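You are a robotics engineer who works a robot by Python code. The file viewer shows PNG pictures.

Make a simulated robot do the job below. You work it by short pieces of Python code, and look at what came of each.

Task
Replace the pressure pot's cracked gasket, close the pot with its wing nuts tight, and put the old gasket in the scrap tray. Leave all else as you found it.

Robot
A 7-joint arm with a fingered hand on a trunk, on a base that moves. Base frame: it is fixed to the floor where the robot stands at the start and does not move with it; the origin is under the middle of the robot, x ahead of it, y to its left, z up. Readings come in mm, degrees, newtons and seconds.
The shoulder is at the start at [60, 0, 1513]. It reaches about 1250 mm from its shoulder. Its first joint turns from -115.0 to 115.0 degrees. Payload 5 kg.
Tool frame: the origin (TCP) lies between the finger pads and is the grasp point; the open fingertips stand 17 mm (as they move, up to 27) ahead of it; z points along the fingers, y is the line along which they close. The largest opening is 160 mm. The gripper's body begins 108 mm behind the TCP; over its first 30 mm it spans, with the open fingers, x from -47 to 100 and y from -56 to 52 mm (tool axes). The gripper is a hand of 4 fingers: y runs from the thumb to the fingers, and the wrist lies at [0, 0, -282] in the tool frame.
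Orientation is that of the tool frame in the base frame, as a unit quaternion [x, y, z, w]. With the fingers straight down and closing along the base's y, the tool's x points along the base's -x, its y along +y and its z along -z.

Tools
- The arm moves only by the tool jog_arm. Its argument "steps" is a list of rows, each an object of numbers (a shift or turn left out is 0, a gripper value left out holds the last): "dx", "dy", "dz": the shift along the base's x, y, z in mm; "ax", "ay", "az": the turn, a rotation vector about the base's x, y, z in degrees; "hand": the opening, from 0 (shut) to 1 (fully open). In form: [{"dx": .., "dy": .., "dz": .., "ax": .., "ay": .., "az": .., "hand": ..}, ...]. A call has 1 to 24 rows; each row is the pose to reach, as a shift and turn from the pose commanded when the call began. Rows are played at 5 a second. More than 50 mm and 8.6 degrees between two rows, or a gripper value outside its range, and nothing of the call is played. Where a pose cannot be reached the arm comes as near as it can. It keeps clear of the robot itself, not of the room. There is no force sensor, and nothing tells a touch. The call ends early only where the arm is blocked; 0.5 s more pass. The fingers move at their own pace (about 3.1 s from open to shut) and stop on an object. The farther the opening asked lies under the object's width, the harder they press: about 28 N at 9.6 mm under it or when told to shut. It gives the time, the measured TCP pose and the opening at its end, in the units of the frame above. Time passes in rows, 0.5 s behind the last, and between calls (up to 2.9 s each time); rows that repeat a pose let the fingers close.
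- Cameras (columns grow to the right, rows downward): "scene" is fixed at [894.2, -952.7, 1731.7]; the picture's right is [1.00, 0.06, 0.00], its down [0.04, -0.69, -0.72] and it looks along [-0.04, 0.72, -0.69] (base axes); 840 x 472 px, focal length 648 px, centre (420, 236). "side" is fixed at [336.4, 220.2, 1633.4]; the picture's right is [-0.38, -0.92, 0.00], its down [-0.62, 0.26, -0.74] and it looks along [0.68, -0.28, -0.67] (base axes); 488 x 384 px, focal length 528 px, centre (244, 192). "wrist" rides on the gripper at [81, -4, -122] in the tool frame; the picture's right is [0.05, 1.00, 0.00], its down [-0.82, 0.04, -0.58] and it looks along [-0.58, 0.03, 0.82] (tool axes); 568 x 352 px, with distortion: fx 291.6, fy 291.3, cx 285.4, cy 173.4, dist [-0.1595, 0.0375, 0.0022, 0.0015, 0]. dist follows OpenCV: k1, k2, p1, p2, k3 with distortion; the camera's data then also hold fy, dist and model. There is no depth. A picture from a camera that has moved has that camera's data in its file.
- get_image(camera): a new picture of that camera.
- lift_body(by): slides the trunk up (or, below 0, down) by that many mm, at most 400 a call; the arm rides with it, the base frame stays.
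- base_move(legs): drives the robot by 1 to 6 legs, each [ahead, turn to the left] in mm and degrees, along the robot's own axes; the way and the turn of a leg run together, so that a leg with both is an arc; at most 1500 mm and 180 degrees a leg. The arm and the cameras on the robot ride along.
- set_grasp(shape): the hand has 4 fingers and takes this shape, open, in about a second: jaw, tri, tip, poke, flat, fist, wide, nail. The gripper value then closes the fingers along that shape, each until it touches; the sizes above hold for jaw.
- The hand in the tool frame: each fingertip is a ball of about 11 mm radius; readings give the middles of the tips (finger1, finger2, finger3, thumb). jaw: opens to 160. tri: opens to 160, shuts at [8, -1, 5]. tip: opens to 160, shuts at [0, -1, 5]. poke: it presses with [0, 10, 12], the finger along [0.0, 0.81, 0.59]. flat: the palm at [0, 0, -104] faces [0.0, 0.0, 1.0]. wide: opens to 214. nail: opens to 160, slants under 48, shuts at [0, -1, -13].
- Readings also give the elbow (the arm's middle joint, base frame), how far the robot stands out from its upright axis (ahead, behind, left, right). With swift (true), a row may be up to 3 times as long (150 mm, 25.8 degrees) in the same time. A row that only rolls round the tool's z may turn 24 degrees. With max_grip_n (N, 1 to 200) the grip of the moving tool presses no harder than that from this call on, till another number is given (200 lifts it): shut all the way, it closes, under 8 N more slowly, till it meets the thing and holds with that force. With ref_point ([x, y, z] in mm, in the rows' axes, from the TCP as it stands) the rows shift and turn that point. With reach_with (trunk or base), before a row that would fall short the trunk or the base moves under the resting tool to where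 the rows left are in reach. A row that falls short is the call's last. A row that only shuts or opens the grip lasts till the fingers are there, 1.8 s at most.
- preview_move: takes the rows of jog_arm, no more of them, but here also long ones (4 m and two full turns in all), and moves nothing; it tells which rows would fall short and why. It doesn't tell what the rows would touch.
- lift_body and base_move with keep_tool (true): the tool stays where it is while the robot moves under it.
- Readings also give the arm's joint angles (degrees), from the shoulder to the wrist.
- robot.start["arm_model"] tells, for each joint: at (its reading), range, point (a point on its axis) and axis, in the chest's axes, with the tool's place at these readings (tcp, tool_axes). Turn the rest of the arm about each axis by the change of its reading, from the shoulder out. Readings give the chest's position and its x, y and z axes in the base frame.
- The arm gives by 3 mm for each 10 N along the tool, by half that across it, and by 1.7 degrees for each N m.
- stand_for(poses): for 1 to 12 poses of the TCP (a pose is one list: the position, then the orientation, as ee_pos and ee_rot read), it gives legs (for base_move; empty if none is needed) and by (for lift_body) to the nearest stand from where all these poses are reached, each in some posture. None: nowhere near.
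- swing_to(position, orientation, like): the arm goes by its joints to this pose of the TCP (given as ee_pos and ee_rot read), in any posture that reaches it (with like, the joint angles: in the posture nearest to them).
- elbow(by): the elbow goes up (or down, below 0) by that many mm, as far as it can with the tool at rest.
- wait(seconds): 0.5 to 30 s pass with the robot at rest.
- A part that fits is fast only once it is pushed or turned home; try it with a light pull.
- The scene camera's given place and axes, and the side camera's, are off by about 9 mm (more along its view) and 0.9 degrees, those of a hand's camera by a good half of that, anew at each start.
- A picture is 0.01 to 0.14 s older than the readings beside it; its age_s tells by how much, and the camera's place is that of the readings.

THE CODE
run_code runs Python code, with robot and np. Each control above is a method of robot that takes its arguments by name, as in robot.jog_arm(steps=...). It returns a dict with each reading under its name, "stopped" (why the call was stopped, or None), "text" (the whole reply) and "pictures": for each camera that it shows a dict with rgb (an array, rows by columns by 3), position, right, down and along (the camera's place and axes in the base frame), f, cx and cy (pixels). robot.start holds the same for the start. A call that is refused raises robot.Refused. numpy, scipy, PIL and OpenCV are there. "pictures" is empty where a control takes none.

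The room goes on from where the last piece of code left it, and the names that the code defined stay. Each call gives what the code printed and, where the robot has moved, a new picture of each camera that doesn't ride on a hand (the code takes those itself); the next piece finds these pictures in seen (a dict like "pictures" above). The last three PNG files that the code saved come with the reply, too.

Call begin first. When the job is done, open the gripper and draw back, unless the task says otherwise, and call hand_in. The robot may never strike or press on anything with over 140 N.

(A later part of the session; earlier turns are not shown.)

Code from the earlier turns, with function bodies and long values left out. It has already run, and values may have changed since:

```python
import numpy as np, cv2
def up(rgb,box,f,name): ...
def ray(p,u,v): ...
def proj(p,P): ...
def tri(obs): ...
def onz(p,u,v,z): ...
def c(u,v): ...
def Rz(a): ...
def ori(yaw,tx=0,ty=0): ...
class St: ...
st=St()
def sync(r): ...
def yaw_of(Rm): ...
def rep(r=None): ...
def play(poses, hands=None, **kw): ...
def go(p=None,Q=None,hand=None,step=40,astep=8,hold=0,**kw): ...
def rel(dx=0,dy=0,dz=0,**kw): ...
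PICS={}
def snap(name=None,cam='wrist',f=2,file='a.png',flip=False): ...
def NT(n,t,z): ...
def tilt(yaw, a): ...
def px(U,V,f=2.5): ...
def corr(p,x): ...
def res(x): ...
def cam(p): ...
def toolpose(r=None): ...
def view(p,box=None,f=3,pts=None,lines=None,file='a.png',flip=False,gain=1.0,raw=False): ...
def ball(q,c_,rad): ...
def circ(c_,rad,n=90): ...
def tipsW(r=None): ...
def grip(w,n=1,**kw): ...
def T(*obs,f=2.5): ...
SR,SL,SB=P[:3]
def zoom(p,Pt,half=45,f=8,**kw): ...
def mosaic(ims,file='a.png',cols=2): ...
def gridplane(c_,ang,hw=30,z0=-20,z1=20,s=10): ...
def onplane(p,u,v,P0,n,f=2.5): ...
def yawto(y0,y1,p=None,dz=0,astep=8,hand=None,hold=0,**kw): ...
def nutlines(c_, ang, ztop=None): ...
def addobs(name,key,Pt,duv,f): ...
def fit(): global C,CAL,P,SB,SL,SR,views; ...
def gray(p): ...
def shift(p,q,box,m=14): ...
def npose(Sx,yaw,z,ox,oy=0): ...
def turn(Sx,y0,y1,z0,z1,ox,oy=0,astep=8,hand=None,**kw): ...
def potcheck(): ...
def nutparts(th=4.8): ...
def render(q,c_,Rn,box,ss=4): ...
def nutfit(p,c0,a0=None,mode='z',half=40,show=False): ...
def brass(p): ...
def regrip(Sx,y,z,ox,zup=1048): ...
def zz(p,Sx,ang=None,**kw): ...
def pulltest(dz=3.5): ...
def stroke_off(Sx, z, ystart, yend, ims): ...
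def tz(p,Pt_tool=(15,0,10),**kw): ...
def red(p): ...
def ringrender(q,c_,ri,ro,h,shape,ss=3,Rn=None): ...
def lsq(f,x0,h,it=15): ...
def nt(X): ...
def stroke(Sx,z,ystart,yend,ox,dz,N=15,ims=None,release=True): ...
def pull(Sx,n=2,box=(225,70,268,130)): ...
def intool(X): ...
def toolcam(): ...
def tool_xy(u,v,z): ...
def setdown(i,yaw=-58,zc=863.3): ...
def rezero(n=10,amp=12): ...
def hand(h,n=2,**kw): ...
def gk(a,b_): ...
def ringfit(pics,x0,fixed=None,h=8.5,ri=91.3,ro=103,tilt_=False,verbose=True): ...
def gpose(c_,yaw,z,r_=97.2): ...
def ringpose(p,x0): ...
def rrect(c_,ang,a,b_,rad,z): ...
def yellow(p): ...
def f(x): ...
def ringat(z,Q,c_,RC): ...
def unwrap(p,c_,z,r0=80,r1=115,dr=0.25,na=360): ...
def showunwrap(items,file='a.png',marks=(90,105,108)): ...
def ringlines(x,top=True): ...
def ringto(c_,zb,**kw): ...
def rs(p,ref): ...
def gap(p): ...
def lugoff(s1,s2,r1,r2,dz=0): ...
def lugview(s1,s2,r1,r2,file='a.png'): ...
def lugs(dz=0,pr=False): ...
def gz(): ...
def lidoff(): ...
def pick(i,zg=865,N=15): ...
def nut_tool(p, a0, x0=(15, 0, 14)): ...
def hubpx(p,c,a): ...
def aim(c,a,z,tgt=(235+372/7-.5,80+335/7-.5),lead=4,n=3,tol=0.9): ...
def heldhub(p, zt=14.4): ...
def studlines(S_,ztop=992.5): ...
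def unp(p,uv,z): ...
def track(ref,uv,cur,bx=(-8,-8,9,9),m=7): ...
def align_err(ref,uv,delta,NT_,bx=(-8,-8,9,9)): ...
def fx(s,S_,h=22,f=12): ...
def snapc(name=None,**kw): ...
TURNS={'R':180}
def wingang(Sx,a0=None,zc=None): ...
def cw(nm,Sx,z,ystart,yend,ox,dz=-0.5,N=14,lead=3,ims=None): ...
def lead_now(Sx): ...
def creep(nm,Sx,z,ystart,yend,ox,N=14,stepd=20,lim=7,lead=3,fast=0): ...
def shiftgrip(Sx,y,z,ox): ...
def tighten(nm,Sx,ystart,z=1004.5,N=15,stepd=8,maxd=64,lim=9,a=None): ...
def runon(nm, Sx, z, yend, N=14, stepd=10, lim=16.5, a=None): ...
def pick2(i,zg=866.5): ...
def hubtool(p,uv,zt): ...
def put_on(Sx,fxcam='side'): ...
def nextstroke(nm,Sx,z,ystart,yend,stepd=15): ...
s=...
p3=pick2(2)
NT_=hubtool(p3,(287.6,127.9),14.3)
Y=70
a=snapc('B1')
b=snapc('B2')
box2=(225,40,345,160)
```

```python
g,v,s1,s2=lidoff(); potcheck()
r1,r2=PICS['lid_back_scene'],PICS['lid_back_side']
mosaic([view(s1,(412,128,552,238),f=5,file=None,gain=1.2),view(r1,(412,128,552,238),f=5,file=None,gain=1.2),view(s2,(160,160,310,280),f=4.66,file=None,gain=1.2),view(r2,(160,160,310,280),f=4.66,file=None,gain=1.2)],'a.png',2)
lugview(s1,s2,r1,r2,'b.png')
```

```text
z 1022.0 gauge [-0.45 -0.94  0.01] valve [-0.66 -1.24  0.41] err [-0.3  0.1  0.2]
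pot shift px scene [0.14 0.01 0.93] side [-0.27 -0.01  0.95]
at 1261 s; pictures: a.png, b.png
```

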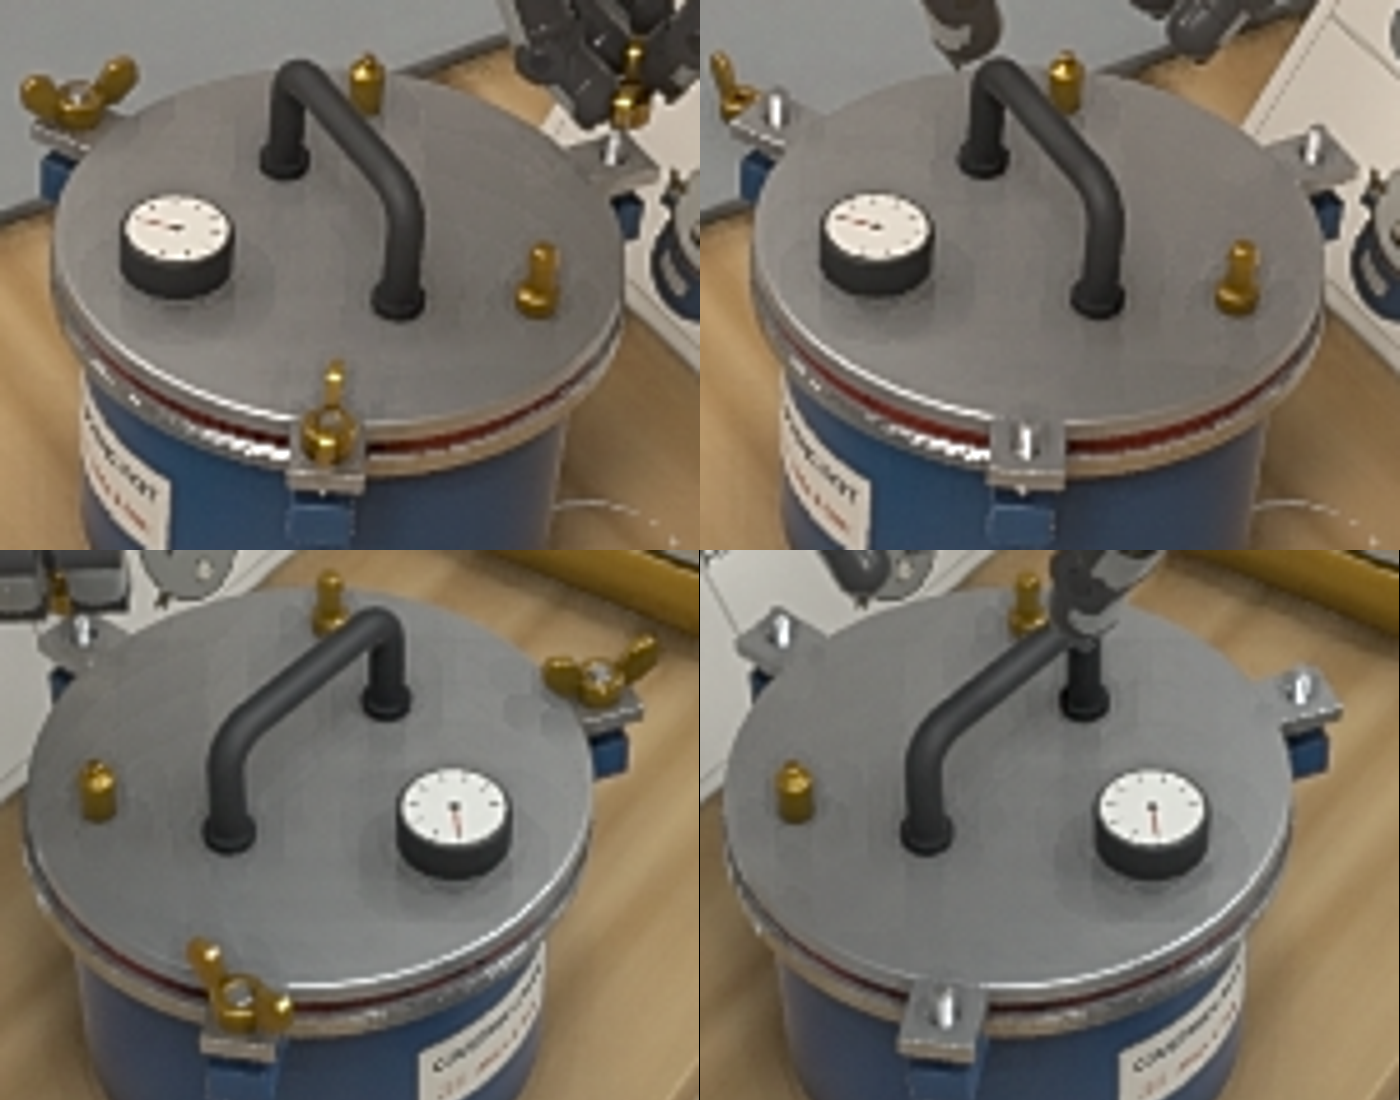

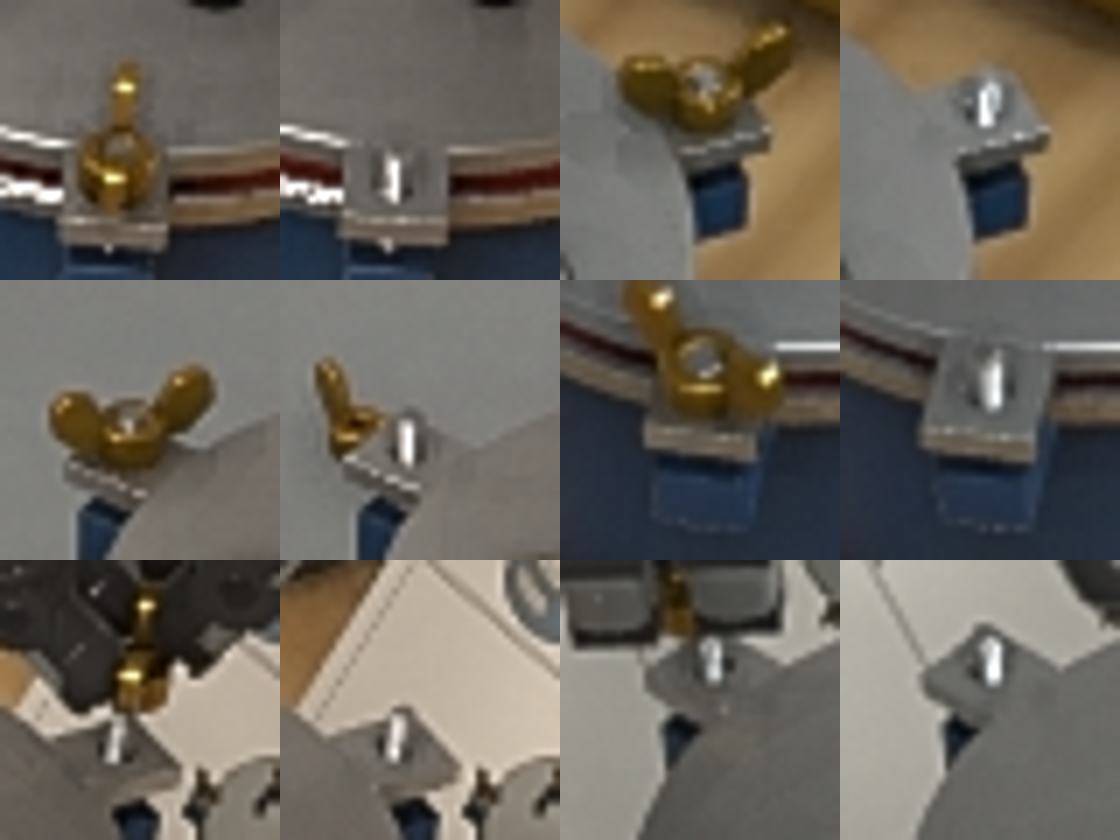

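```python
top=unp(a,(292.0,75.0),992.5); cor=unp(a,(263.3,67.0),981.2); print(top.round(2),(top-SB).round(2))
DELTA=(top-cor)*[1,1,0]; CARRY=b; ref2=b; uv2=(259.7,103.0); BXC=(-6,-9,9,7)
def chroma(p):
    f=p['rgb'].astype(float); c=(f[...,0]-f[...,2])/(f.sum(2)+20)*900; q=dict(p); q['rgb']=np.repeat(np.clip(c,0,255).astype(np.uint8)[...,None],3,2); return q
def track(ref,uv,cur,bx=(-8,-8,9,9),m=7):
    P=unp(ref,uv,981.2); pr=proj(cam(cur),P)[0]; e=np.round(pr-uv).astype(int)
    c2=chroma(cur); c2['rgb']=np.roll(c2['rgb'],(-e[1],-e[0]),(0,1)); u,v=np.round(uv).astype(int)
    s=shift(chroma(ref),c2,(u+bx[0],v+bx[1],u+bx[2],v+bx[3]),m=m); return np.array(uv)+e+s[:2],s[2]
e,p,sn=align_err(ref2,uv2,DELTA,NT_,bx=BXC)
z0=992.5+10+NT_[2]
go([*(st.p+0.85*e)[:2],z0+3],step=4,hold=1)
for k in range(4):
    e,p,sn=align_err(ref2,uv2,DELTA,NT_,bx=BXC)
    if np.linalg.norm(e)<0.6 or np.linalg.norm(e)>4: break
    go(st.p+0.55*e,hold=1)
s2=snap(None,'side',file=None); s1=snap(None,'scene',file=None)
mosaic([view(p,(235,75,335,175),f=7.2,file=None,gain=1.2),fx(s1,SB),fx(s2,SB)],'a.png',2)
```

```text
[1053.75   55.36  992.5 ] [-1.97 -2.16  0.82]
z 1022.0 corner [259.7 103. ] q 1.00 err tool [2.07 0.45] zerr 0.2 nut [-0.   -0.01  1.  ]
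z 1019.8 corner [259.8 106.2] q 0.97 err tool [0.83 0.71] zerr 0.2 nut [0.02 0.02 1.  ]
z 1019.8 corner [260.1 107.2] q 0.95 err tool [0.19 0.93] zerr 0.3 nut [-0. -0.  1.]
z 1019.8 corner [259.1 106.9] q 0.94 err tool [0.4  0.29] zerr 0.7 nut [0. 0. 1.]
at 1262 s; pictures: scene, side, a.png
```

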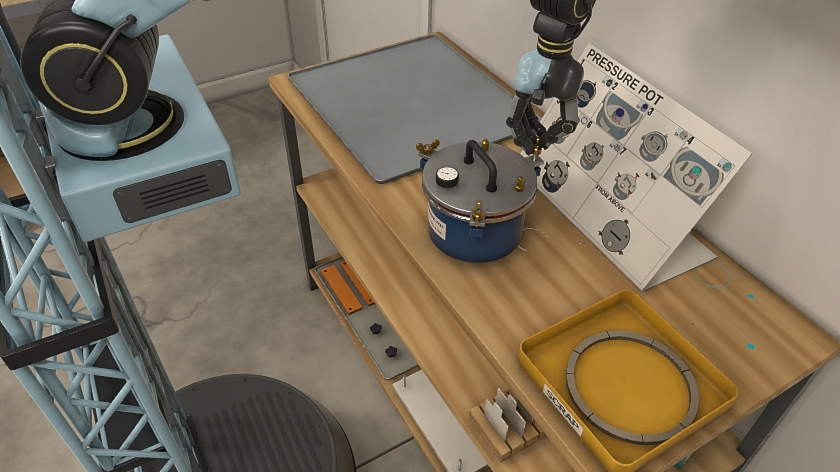

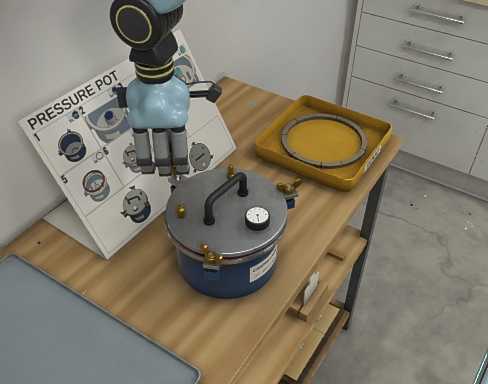

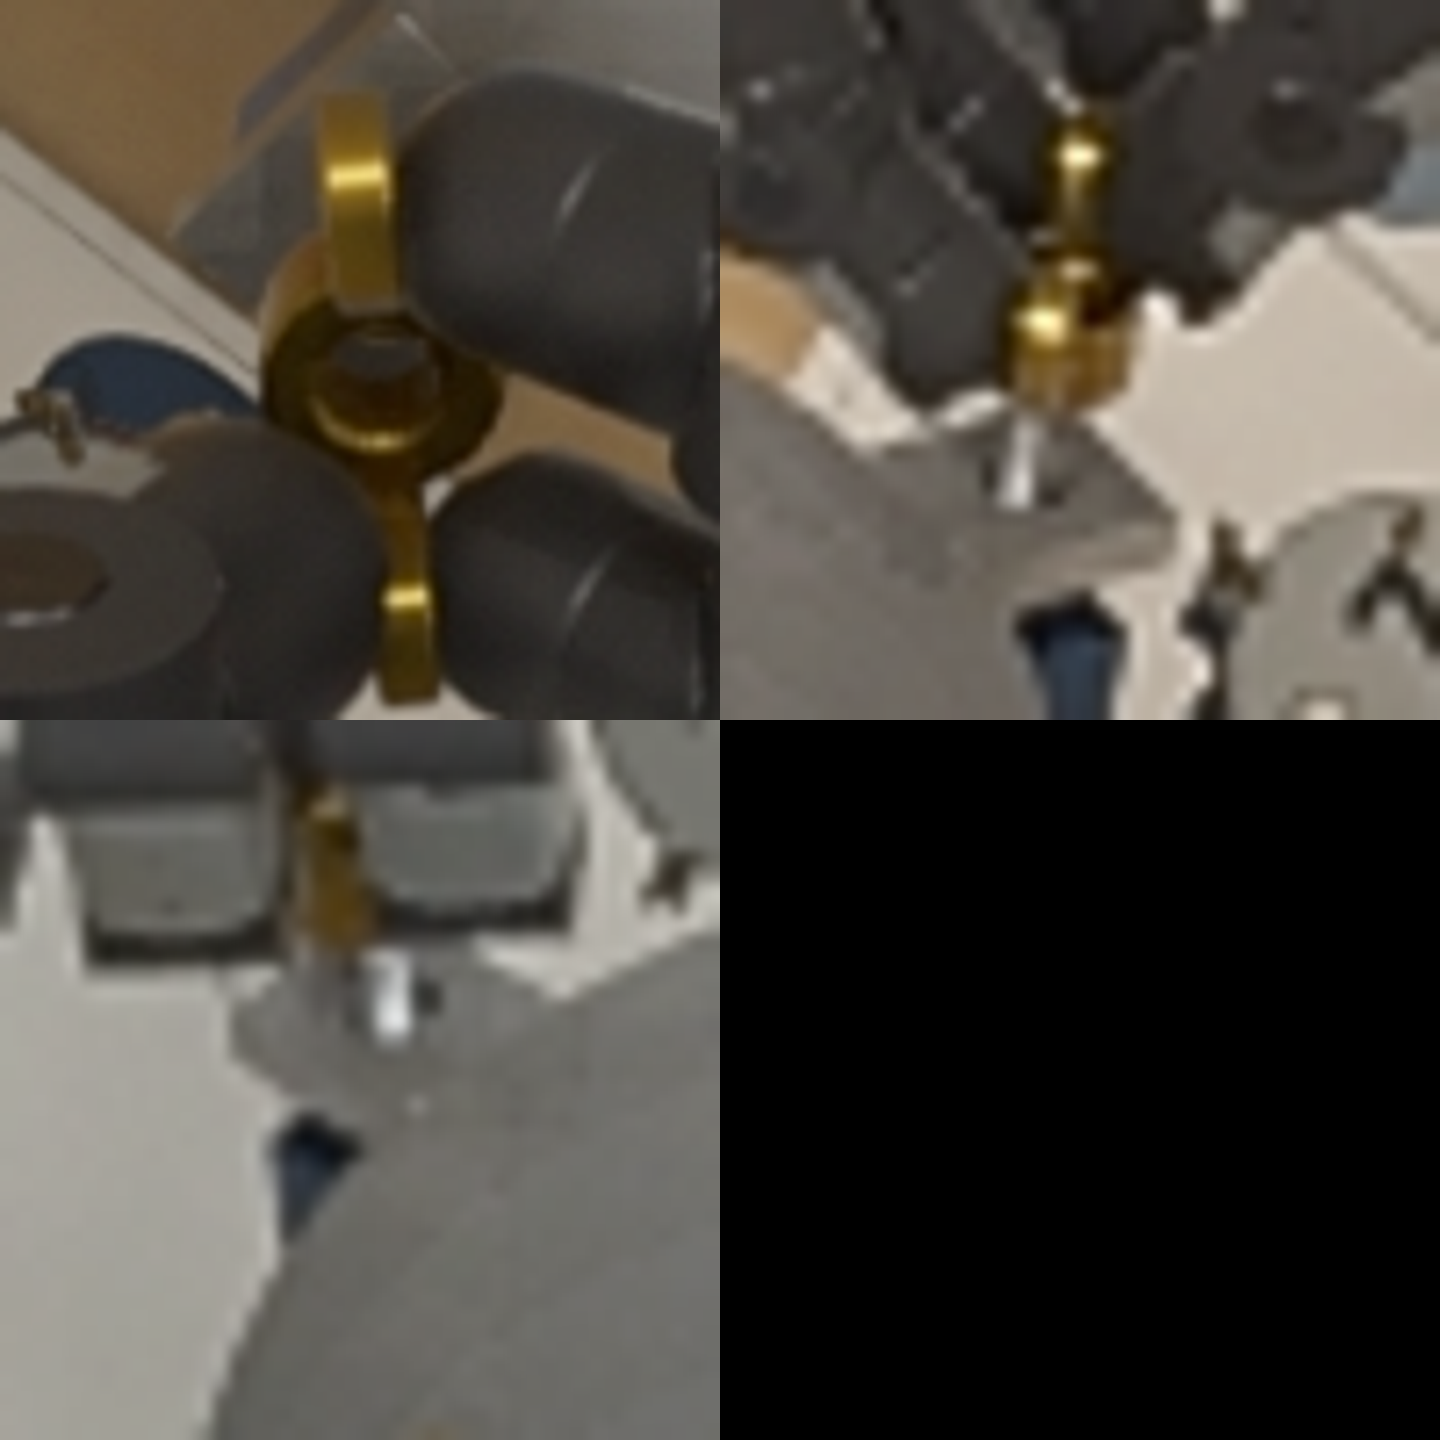

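```python
P=SB+[0,0,0]; print(np.array([proj(s1,P+e_)[0]-proj(s1,P)[0] for e_ in np.eye(3)]).round(3))
ims=[]
go(st.p+0.6*e+[-0.3,0,-1.5],hold=1)
for dz in (0,-1.5,-3,-4.5,-6):
    go([st.p[0],st.p[1],z0+dz],hold=1); e,p,sn=align_err(ref2,uv2,DELTA,NT_,bx=BXC)
    s1=snap(None,'scene',file=None); ims.extend([view(p,(235,75,335,175),f=3.6,file=None,gain=1.4),fx(s1,SB).resize((360,360))])
    if np.hypot(*sn[:2])>1.2: print('nut shifts'); break
mosaic(ims,'a.png',4)
```

```text
[[ 0.529  0.019]
 [-0.036 -0.315]
 [ 0.066 -0.426]]
z 1016.8 corner [258.3 108.8] q 0.89 err tool [0.39 0.08] zerr 0.2 nut [-1.16  0.46  0.99]
nut shifts
at 1263 s; pictures: scene, side, a.png
```

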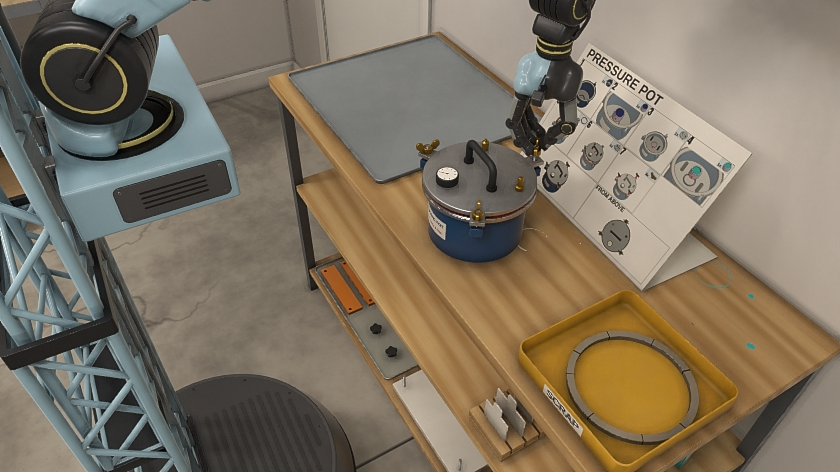

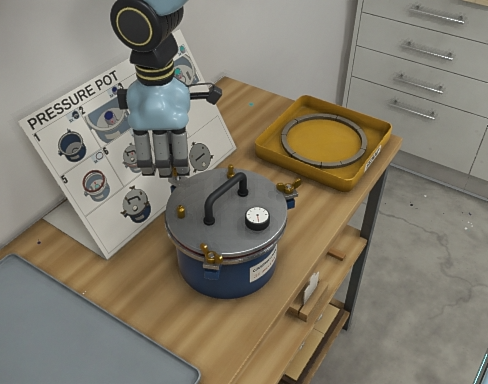

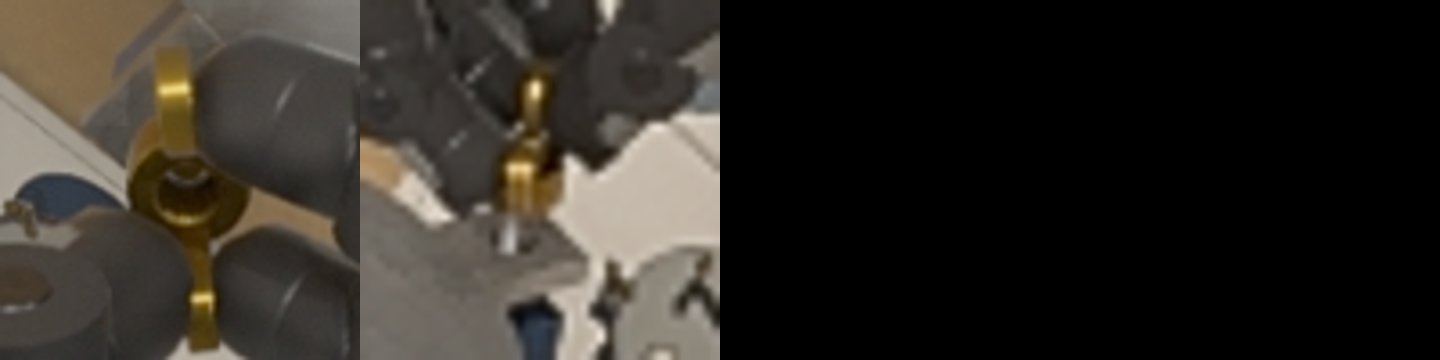

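```python
ims=[view(b,(255,80,325,180),f=4.8,file=None,gain=1.6).resize((360,480)),view(p,(255,80,325,180),f=4.8,file=None,gain=1.6).resize((360,480))]
print('hub',shift(CARRY,p,(270,116,304,140),m=5))
go(st.p+st.R.apply([0.2,0.8,0]),hold=1)
for dz in (0,-1.5,-3,-4.5,-6):
    go([st.p[0],st.p[1],z0+dz],hold=1); e,p,sn=align_err(ref2,uv2,DELTA,NT_,bx=BXC)
    ims.append(view(p,(255,80,325,180),f=4.8,file=None,gain=1.6).resize((360,480)))
    if np.hypot(*sn[:2])>2.2: print('nut shifts'); break
s1=snap(None,'scene',file=None); ims.append(fx(s1,SB).resize((360,480)))
mosaic(ims,'a.png',4)
```

```text
hub [-0.26 -0.14  0.82]
z 1016.8 corner [256.8 108.5] q 0.87 err tool [ 0.53 -0.82] zerr -0.3 nut [-0.49  0.33  0.99]
z 1015.3 corner [257.4 109.2] q 0.86 err tool [ 0.68 -0.36] zerr 0.2 nut [-0.65  0.38  0.99]
z 1013.8 corner [256.5 108.4] q 0.86 err tool [ 1.85 -0.74] zerr -0.6 nut [-0.58  0.34  0.99]
z 1012.3 corner [258.9 111. ] q 0.84 err tool [0.89 0.8 ] zerr 0.6 nut [-0.5   0.31  0.99]
z 1010.8 corner [259.1 111.5] q 0.82 err tool [1.26 1.09] zerr 0.4 nut [-0.51  0.31  0.99]
at 1267 s; pictures: scene, side, a.png
```

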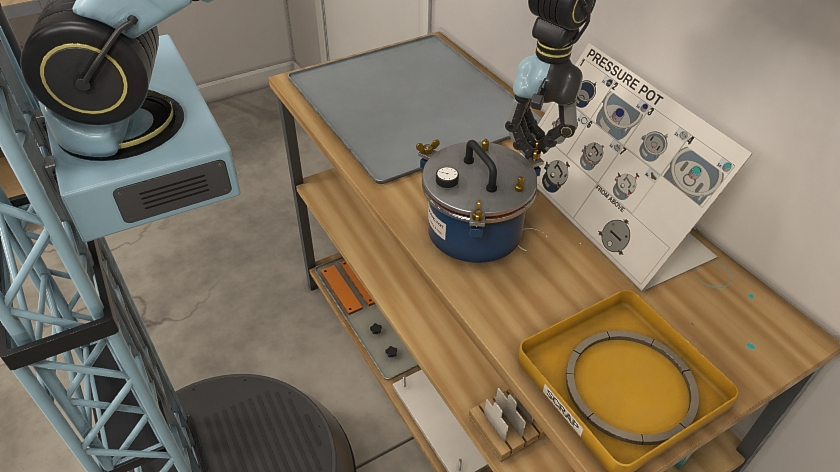

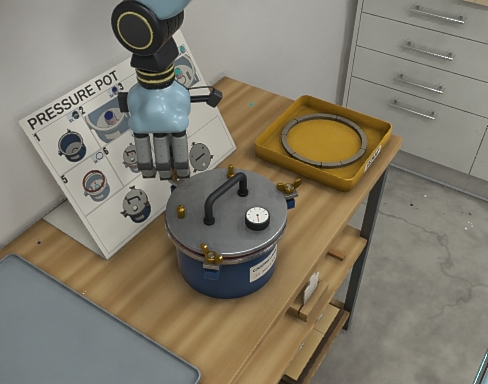

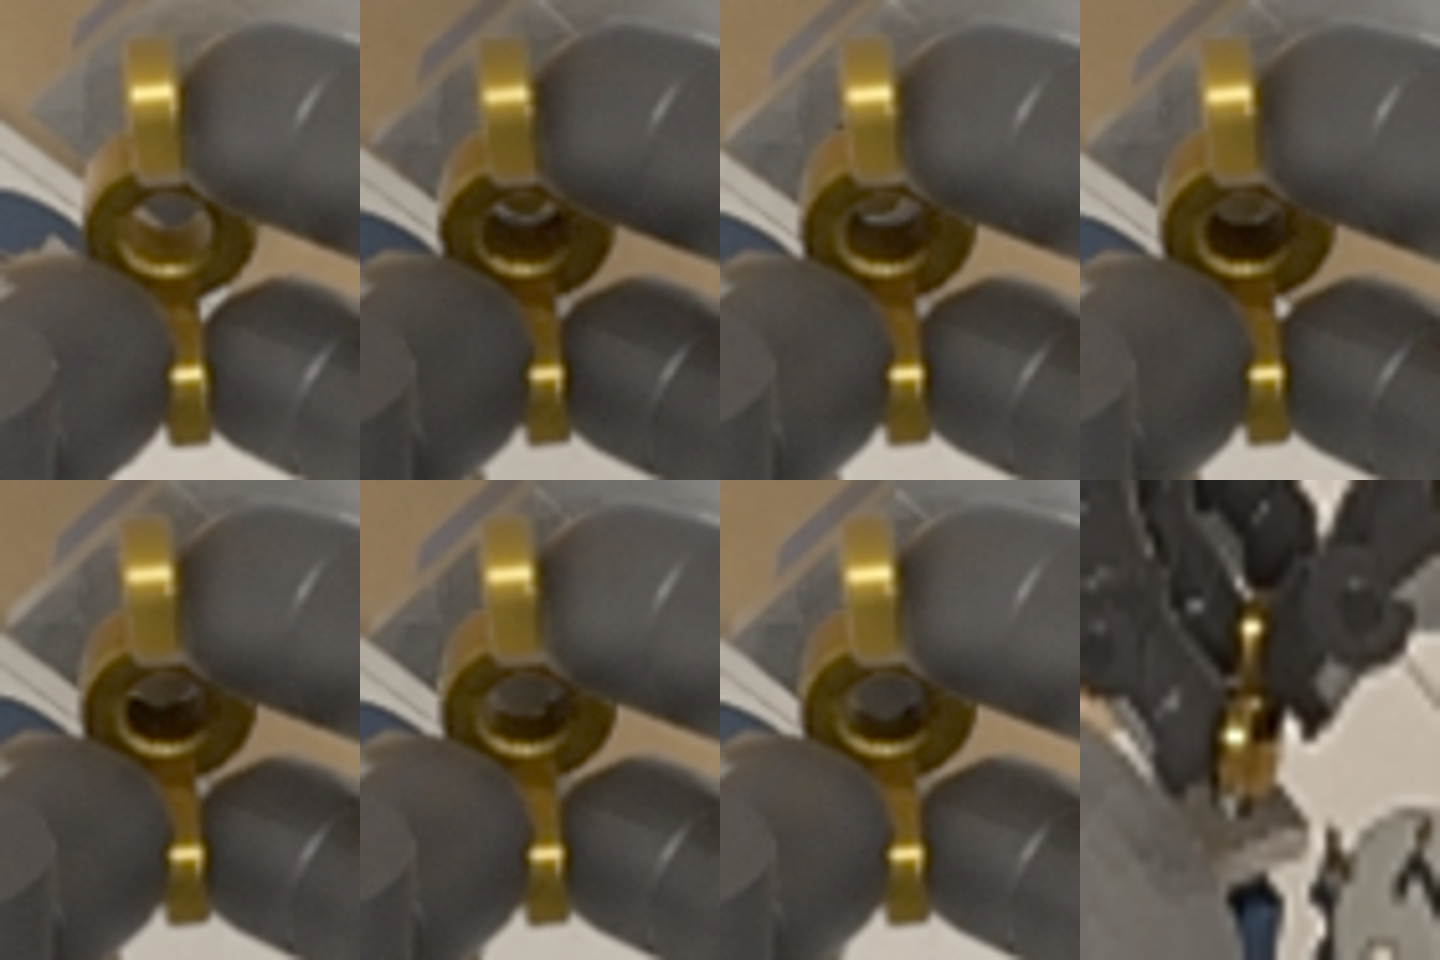

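```python
ims=[]
go(st.p+st.R.apply([0.5,0.3,0])+[0,0,-1.6],hold=1)
for z in (1008,1007):
    go([st.p[0],st.p[1],z],hold=1); p=snapc(); print(z,'zerr %.1f'%(st.r['ee_pos'][2]-z),shift(CARRY,p,(276,88,292,118),m=6)); ims.append(view(p,(225,65,345,185),f=4,file=None,gain=1.4))
ax_=st.p+st.R.apply(NT_); print(ax_,SB)
SB2=SB.copy(); SB2[:2]=(SB[:2]+ax_[:2])/2
off=st.R.inv().apply(SB2-st.p); ox,oy=off[0],off[1]; print(ox,oy)
for y0,y1,z0,z1 in ((70,-20,1007,1007),(-20,-130,1007,1006.7),(-130,-240,1006.7,1006.4)):
    turn(SB2,y0,y1,z0,z1,ox,oy,astep=6); rep(); p=snapc(); ims.append(view(p,(225,65,345,185),f=4,file=None,gain=1.4))
TURNS['B']=310
rel(dz=1.0,hold=1); i2=pull(SB2,2,box=(228,80,275,122)); rel(dz=-4,hold=1); rep()
mosaic(ims+[i2[1].resize((480,480))],'a.png',3)
```

```text
1008 zerr 0.6 [-3.4   0.11  0.96]
1007 zerr 1.5 [-3.37  0.16  0.96]
[1051.90399704   55.32778238  992.7       ] [1055.7164372    57.5153842   991.68343312]
14.236121904738907 -1.3311111182983837
t 1271.8 pos [1068.4, 53.1, 1009.6] err [0.8 0.3 2.6] yaw -19.9 rerr [ 0.2 -0.   0.1] w 0.1 J [4.4, 47.2, -1.6, 99.2, 2.4, 33.5, -45.5]  
t 1275.9 pos [1047.6, 43.6, 1009.3] err [ 1.9 -1.1  2.6] yaw -129.9 rerr [ 0.1 -0.2  0.1] w 0.1 J [-15.0, 49.4, -27.4, 103.1, 36.1, 36.3, 37.9]  
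t 1280.0 pos [1046.3, 70.1, 1009.0] err [0.8 2.  2.6] yaw 120.1 rerr [-0.   0.2  0.1] w 0.1 J [-30.8, 59.5, -49.2, 101.1, 58.9, 49.6, 135.0]  
  pull 2 rise 0.3 err 0.1 nut [-0.39 -0.26  0.98] lug [-0.42 -0.2   0.98]
  pull 4 rise -0.7 err -2.9 nut [-0.28 -0.65  0.97] lug [-0.42 -0.48  0.98]
t 1282.9 pos [1046.1, 68.0, 1008.1] err [ 0.6 -0.1  0.7] yaw 120.2 rerr [-0.1  0.1  0.2] w 0.1 J [-30.7, 59.4, -49.1, 101.1, 58.8, 49.6, 134.9]
at 1283 s; pictures: scene, side, a.png
```

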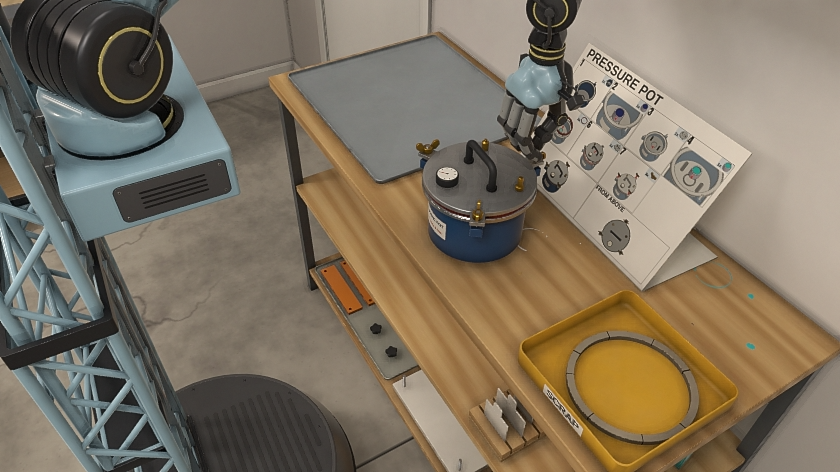

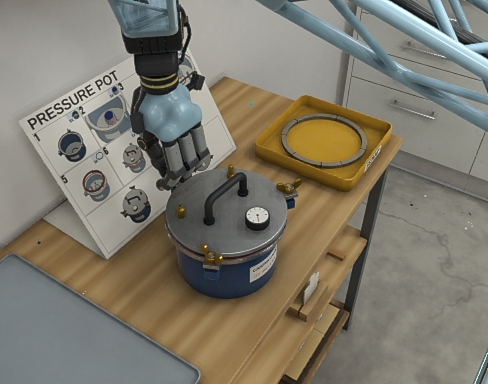

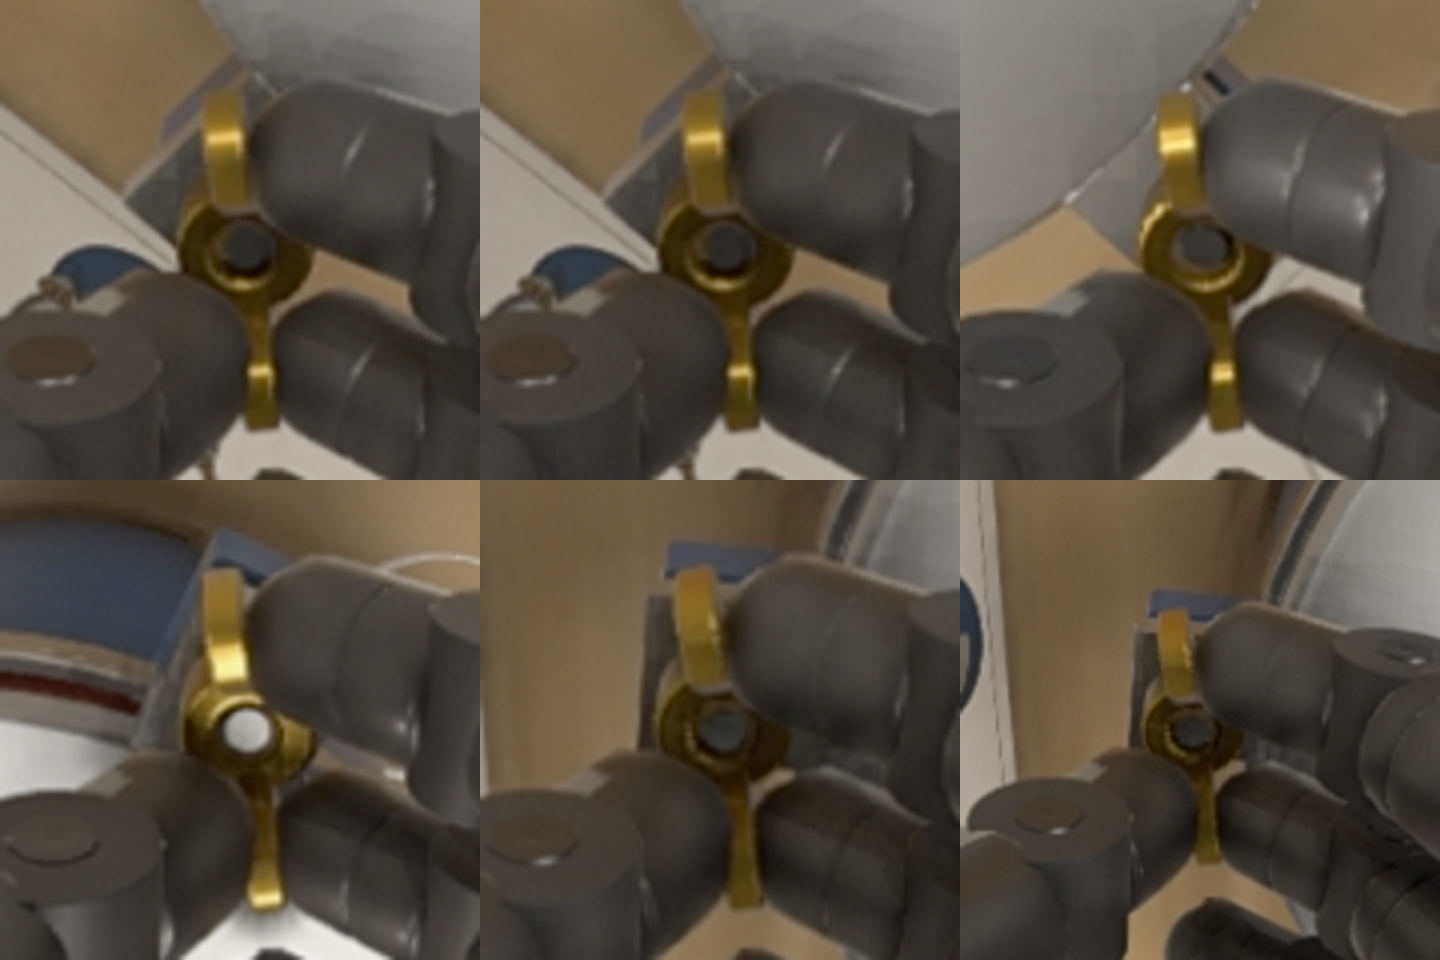

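```python
SB2[:2]=(SB[:2]+SB2[:2])/2; print(SB2)
grip(30,2); st.ox=15; ims=[]; TURNS['B']=306
for k in range(4):
    lag=cw('B',SB2,1007-0.5*k,-52,-240,15,ims=ims)
    if lag>15: break
mosaic(ims,'b.png',4)
if lag<=15: s=nextstroke('B',SB2,1005.2,-52,-240,stepd=12)
potcheck()
```

```text
[1054.76332716   56.96848375  991.68343312]
B grip -52 -> -240 nut turned 178 total 484 ang 132.9 hubz 988.9 fit 183 err [ 0.2 -0.9 -0.9] J [-31.0, 59.7, -49.4, 101.1, 59.5, 49.5, 134.9]
B grip -50 -> -240 nut turned 181 total 665 ang 132.2 hubz 987.6 fit 190 err [-0.3 -1.8  0.5] J [-31.3, 60.3, -50.1, 100.9, 60.1, 50.5, 134.4]
B grip -51 -> -240 nut turned 179 total 844 ang 133.5 hubz 987.1 fit 212 err [-0.3 -1.2 -0.4] J [-31.6, 60.6, -50.5, 101.0, 60.8, 50.4, 134.1]
B grip -49 -> -240 nut turned 183 total 1027 ang 130.4 hubz 986.8 fit 204 err [-0.1  0.  -0.8] J [-32.1, 61.2, -51.4, 100.8, 61.2, 51.3, 134.1]
lead0 8.2
 yaw -66 lead 13.7 wing 128.0 rerr [ 0.1 -0.2  0.1] err [ 1.4  1.1 -1. ] w 0.3
 yaw -78 lead 14.1 wing 116.5 rerr [ 0.3 -0.1 -0. ] err [ 1.  -0.4 -0.1] w 0.3
 yaw -90 lead 13.6 wing 103.9 rerr [ 0.1 -0.2  0.1] err [ 1.8 -0.2  0. ] w 0.3
 yaw -102 lead 14.1 wing 92.4 rerr [ 0.2 -0.  -0.1] err [1.  0.  0.6] w 0.3
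 yaw -114 lead 13.0 wing 79.4 rerr [ 0.2 -0.  -0. ] err [ 2.1  0.3 -1. ] w 0.3
 yaw -126 lead 13.6 wing 68.0 rerr [-0.2 -0.2  0. ] err [ 0.2 -0.5  0.3] w 0.3
 yaw -138 lead 14.0 wing 56.3 rerr [-0.2  0.2 -0.1] err [ 0.9 -0.5 -1.3] w 0.3
 yaw -150 lead 15.0 wing 45.4 rerr [-0.1 -0.   0. ] err [ 1.  -0.3  0.2] w 0.3
 yaw -162 lead 15.0 wing 33.4 rerr [0.  0.  0.2] err [ 1.4 -1.   0.2] w 0.3
 yaw -174 lead 15.2 wing 21.6 rerr [-0.1 -0.2 -0. ] err [ 0.6 -0.5 -0.3] w 0.3
 yaw -186 lead 17.3 wing 11.7 rerr [-0.1 -0.2  0. ] err [ 1.1  0.2 -0.3] w 0.3
B nut turned 119 of 132 total 1146 ang 11.5 stalled True
pot shift px scene [ 0.12 -0.06  0.93] side [-0.2   0.04  0.95]
at 1368 s; pictures: scene, side, b.png, a.png
```

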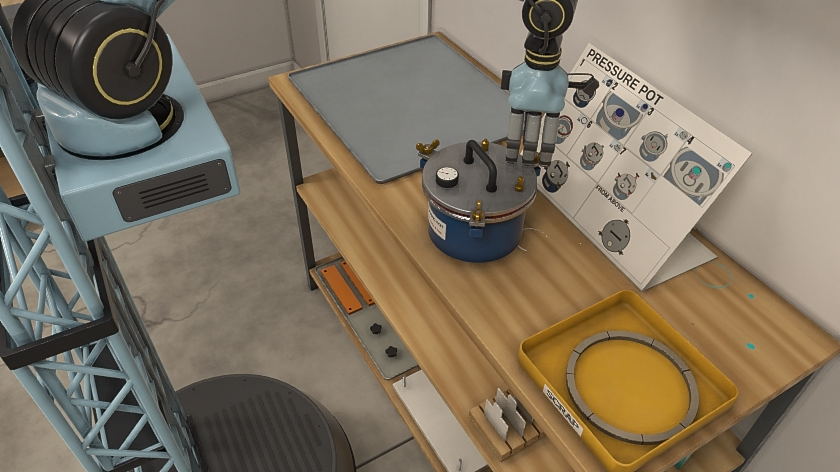

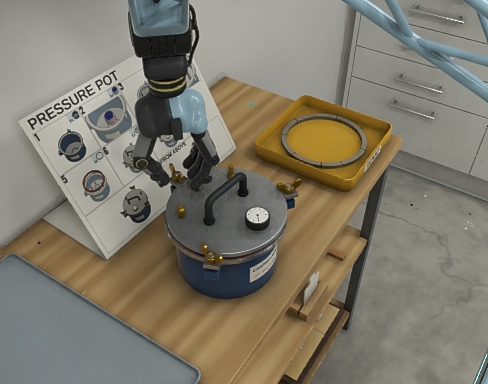

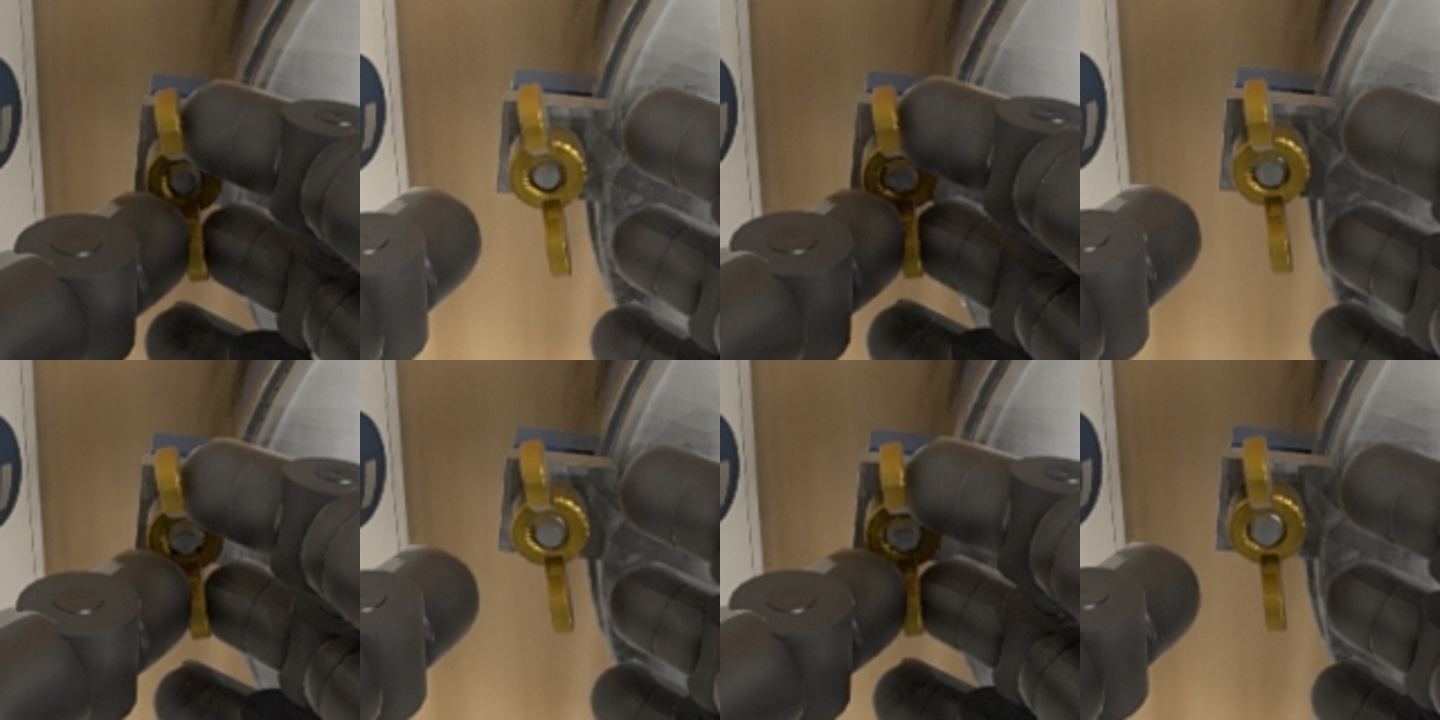

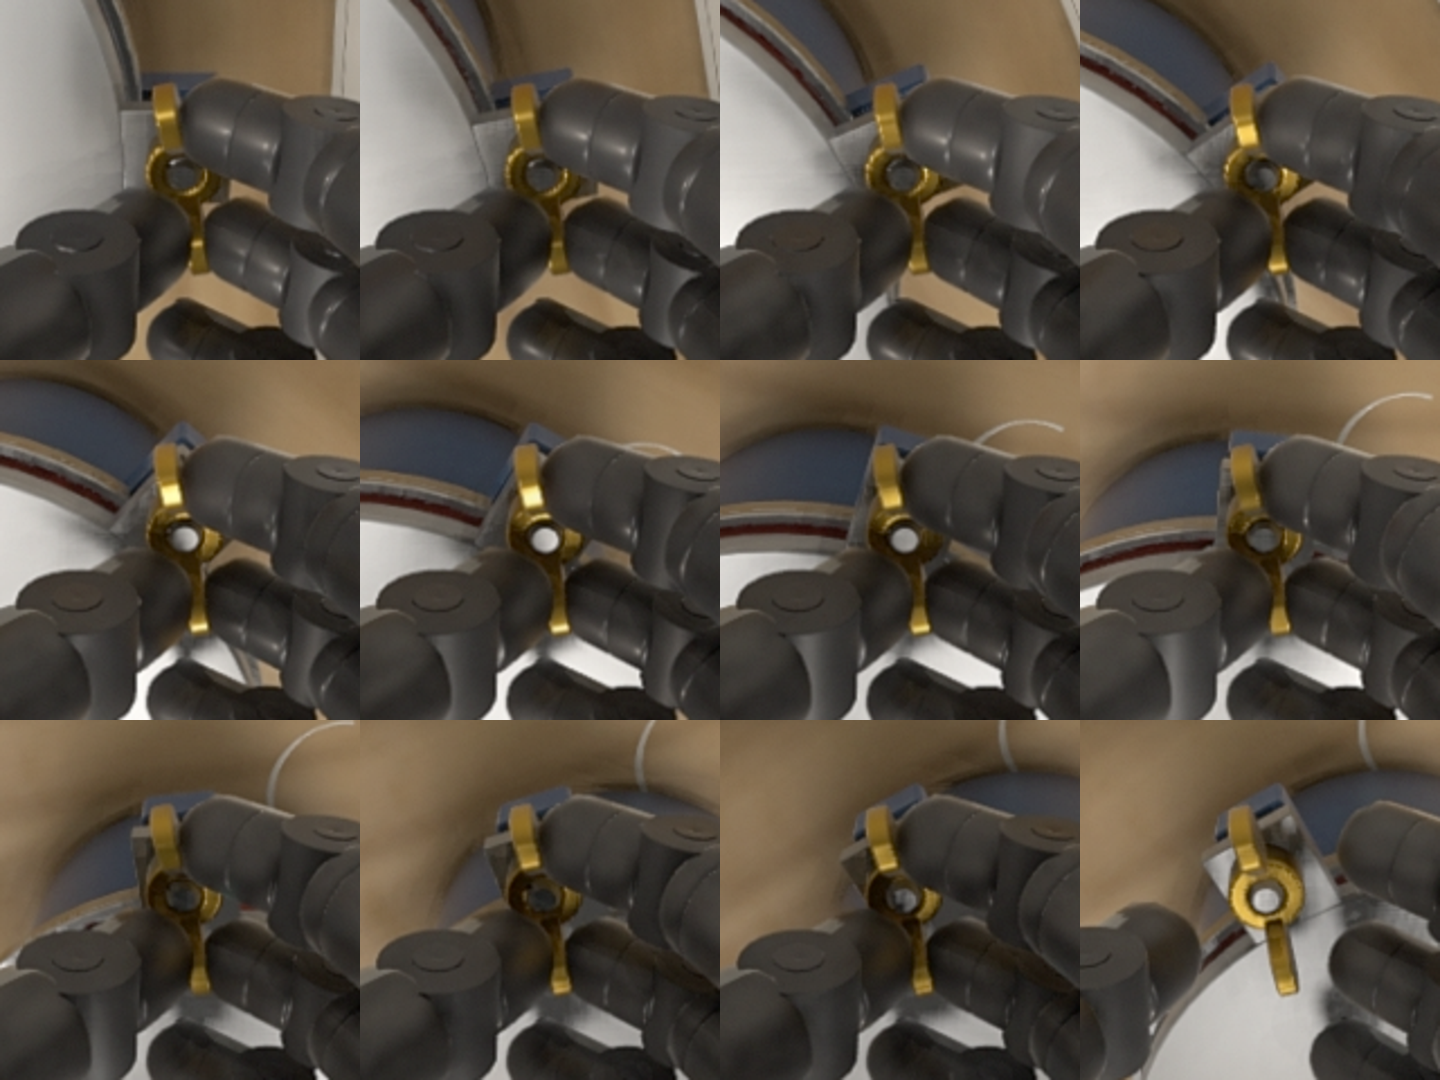

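```python
tighten('B',SB2,-168,z=1005,N=22,stepd=6,maxd=54,lim=11,a=11.5); potcheck()
```

```text
wing 11.6 grip at -166.4
lead0 0.3
 yaw -172 lead -3.3 wing 4.3 rerr [ 0.  -0.2  0.3] err [-0.7  2.  -0.5] w 0.2
 yaw -178 lead -3.5 wing 178.1 rerr [-0.2 -0.2  0.3] err [ 0.6 -0.1 -2.7] w 0.2
 yaw -184 lead -3.5 wing 172.1 rerr [-0.1 -0.1  0.2] err [-0.   1.1 -1. ] w 0.2
 yaw -190 lead -3.3 wing 166.3 rerr [-0.4 -0.1  0.3] err [ 0.5  0.8 -1.4] w 0.2
 yaw -196 lead -2.3 wing 161.3 rerr [ 0.1 -0.   0.2] err [-0.1  1.  -2.3] w 0.2
 yaw -202 lead -2.1 wing 155.5 rerr [-0.2  0.   0.4] err [ 0.7  1.3 -0.7] w 0.2
 yaw -208 lead -1.9 wing 149.7 rerr [-0.2  0.2  0.4] err [ 0.9 -0.8 -1.8] w 0.2
 yaw -214 lead -0.8 wing 144.7 rerr [0.1 0.3 0.3] err [ 1.8 -0.4 -0.2] w 0.2
 yaw -220 lead -0.1 wing 139.5 rerr [-0.1  0.1  0.2] err [1.4 0.5 0.1] w 0.2
B nut turned 51 of 54 total 1197 ang 140.6 stalled False
pot shift px scene [ 0.11 -0.06  0.92] side [-0.21  0.05  0.95]
at 1381 s; pictures: scene, side, a.png
```

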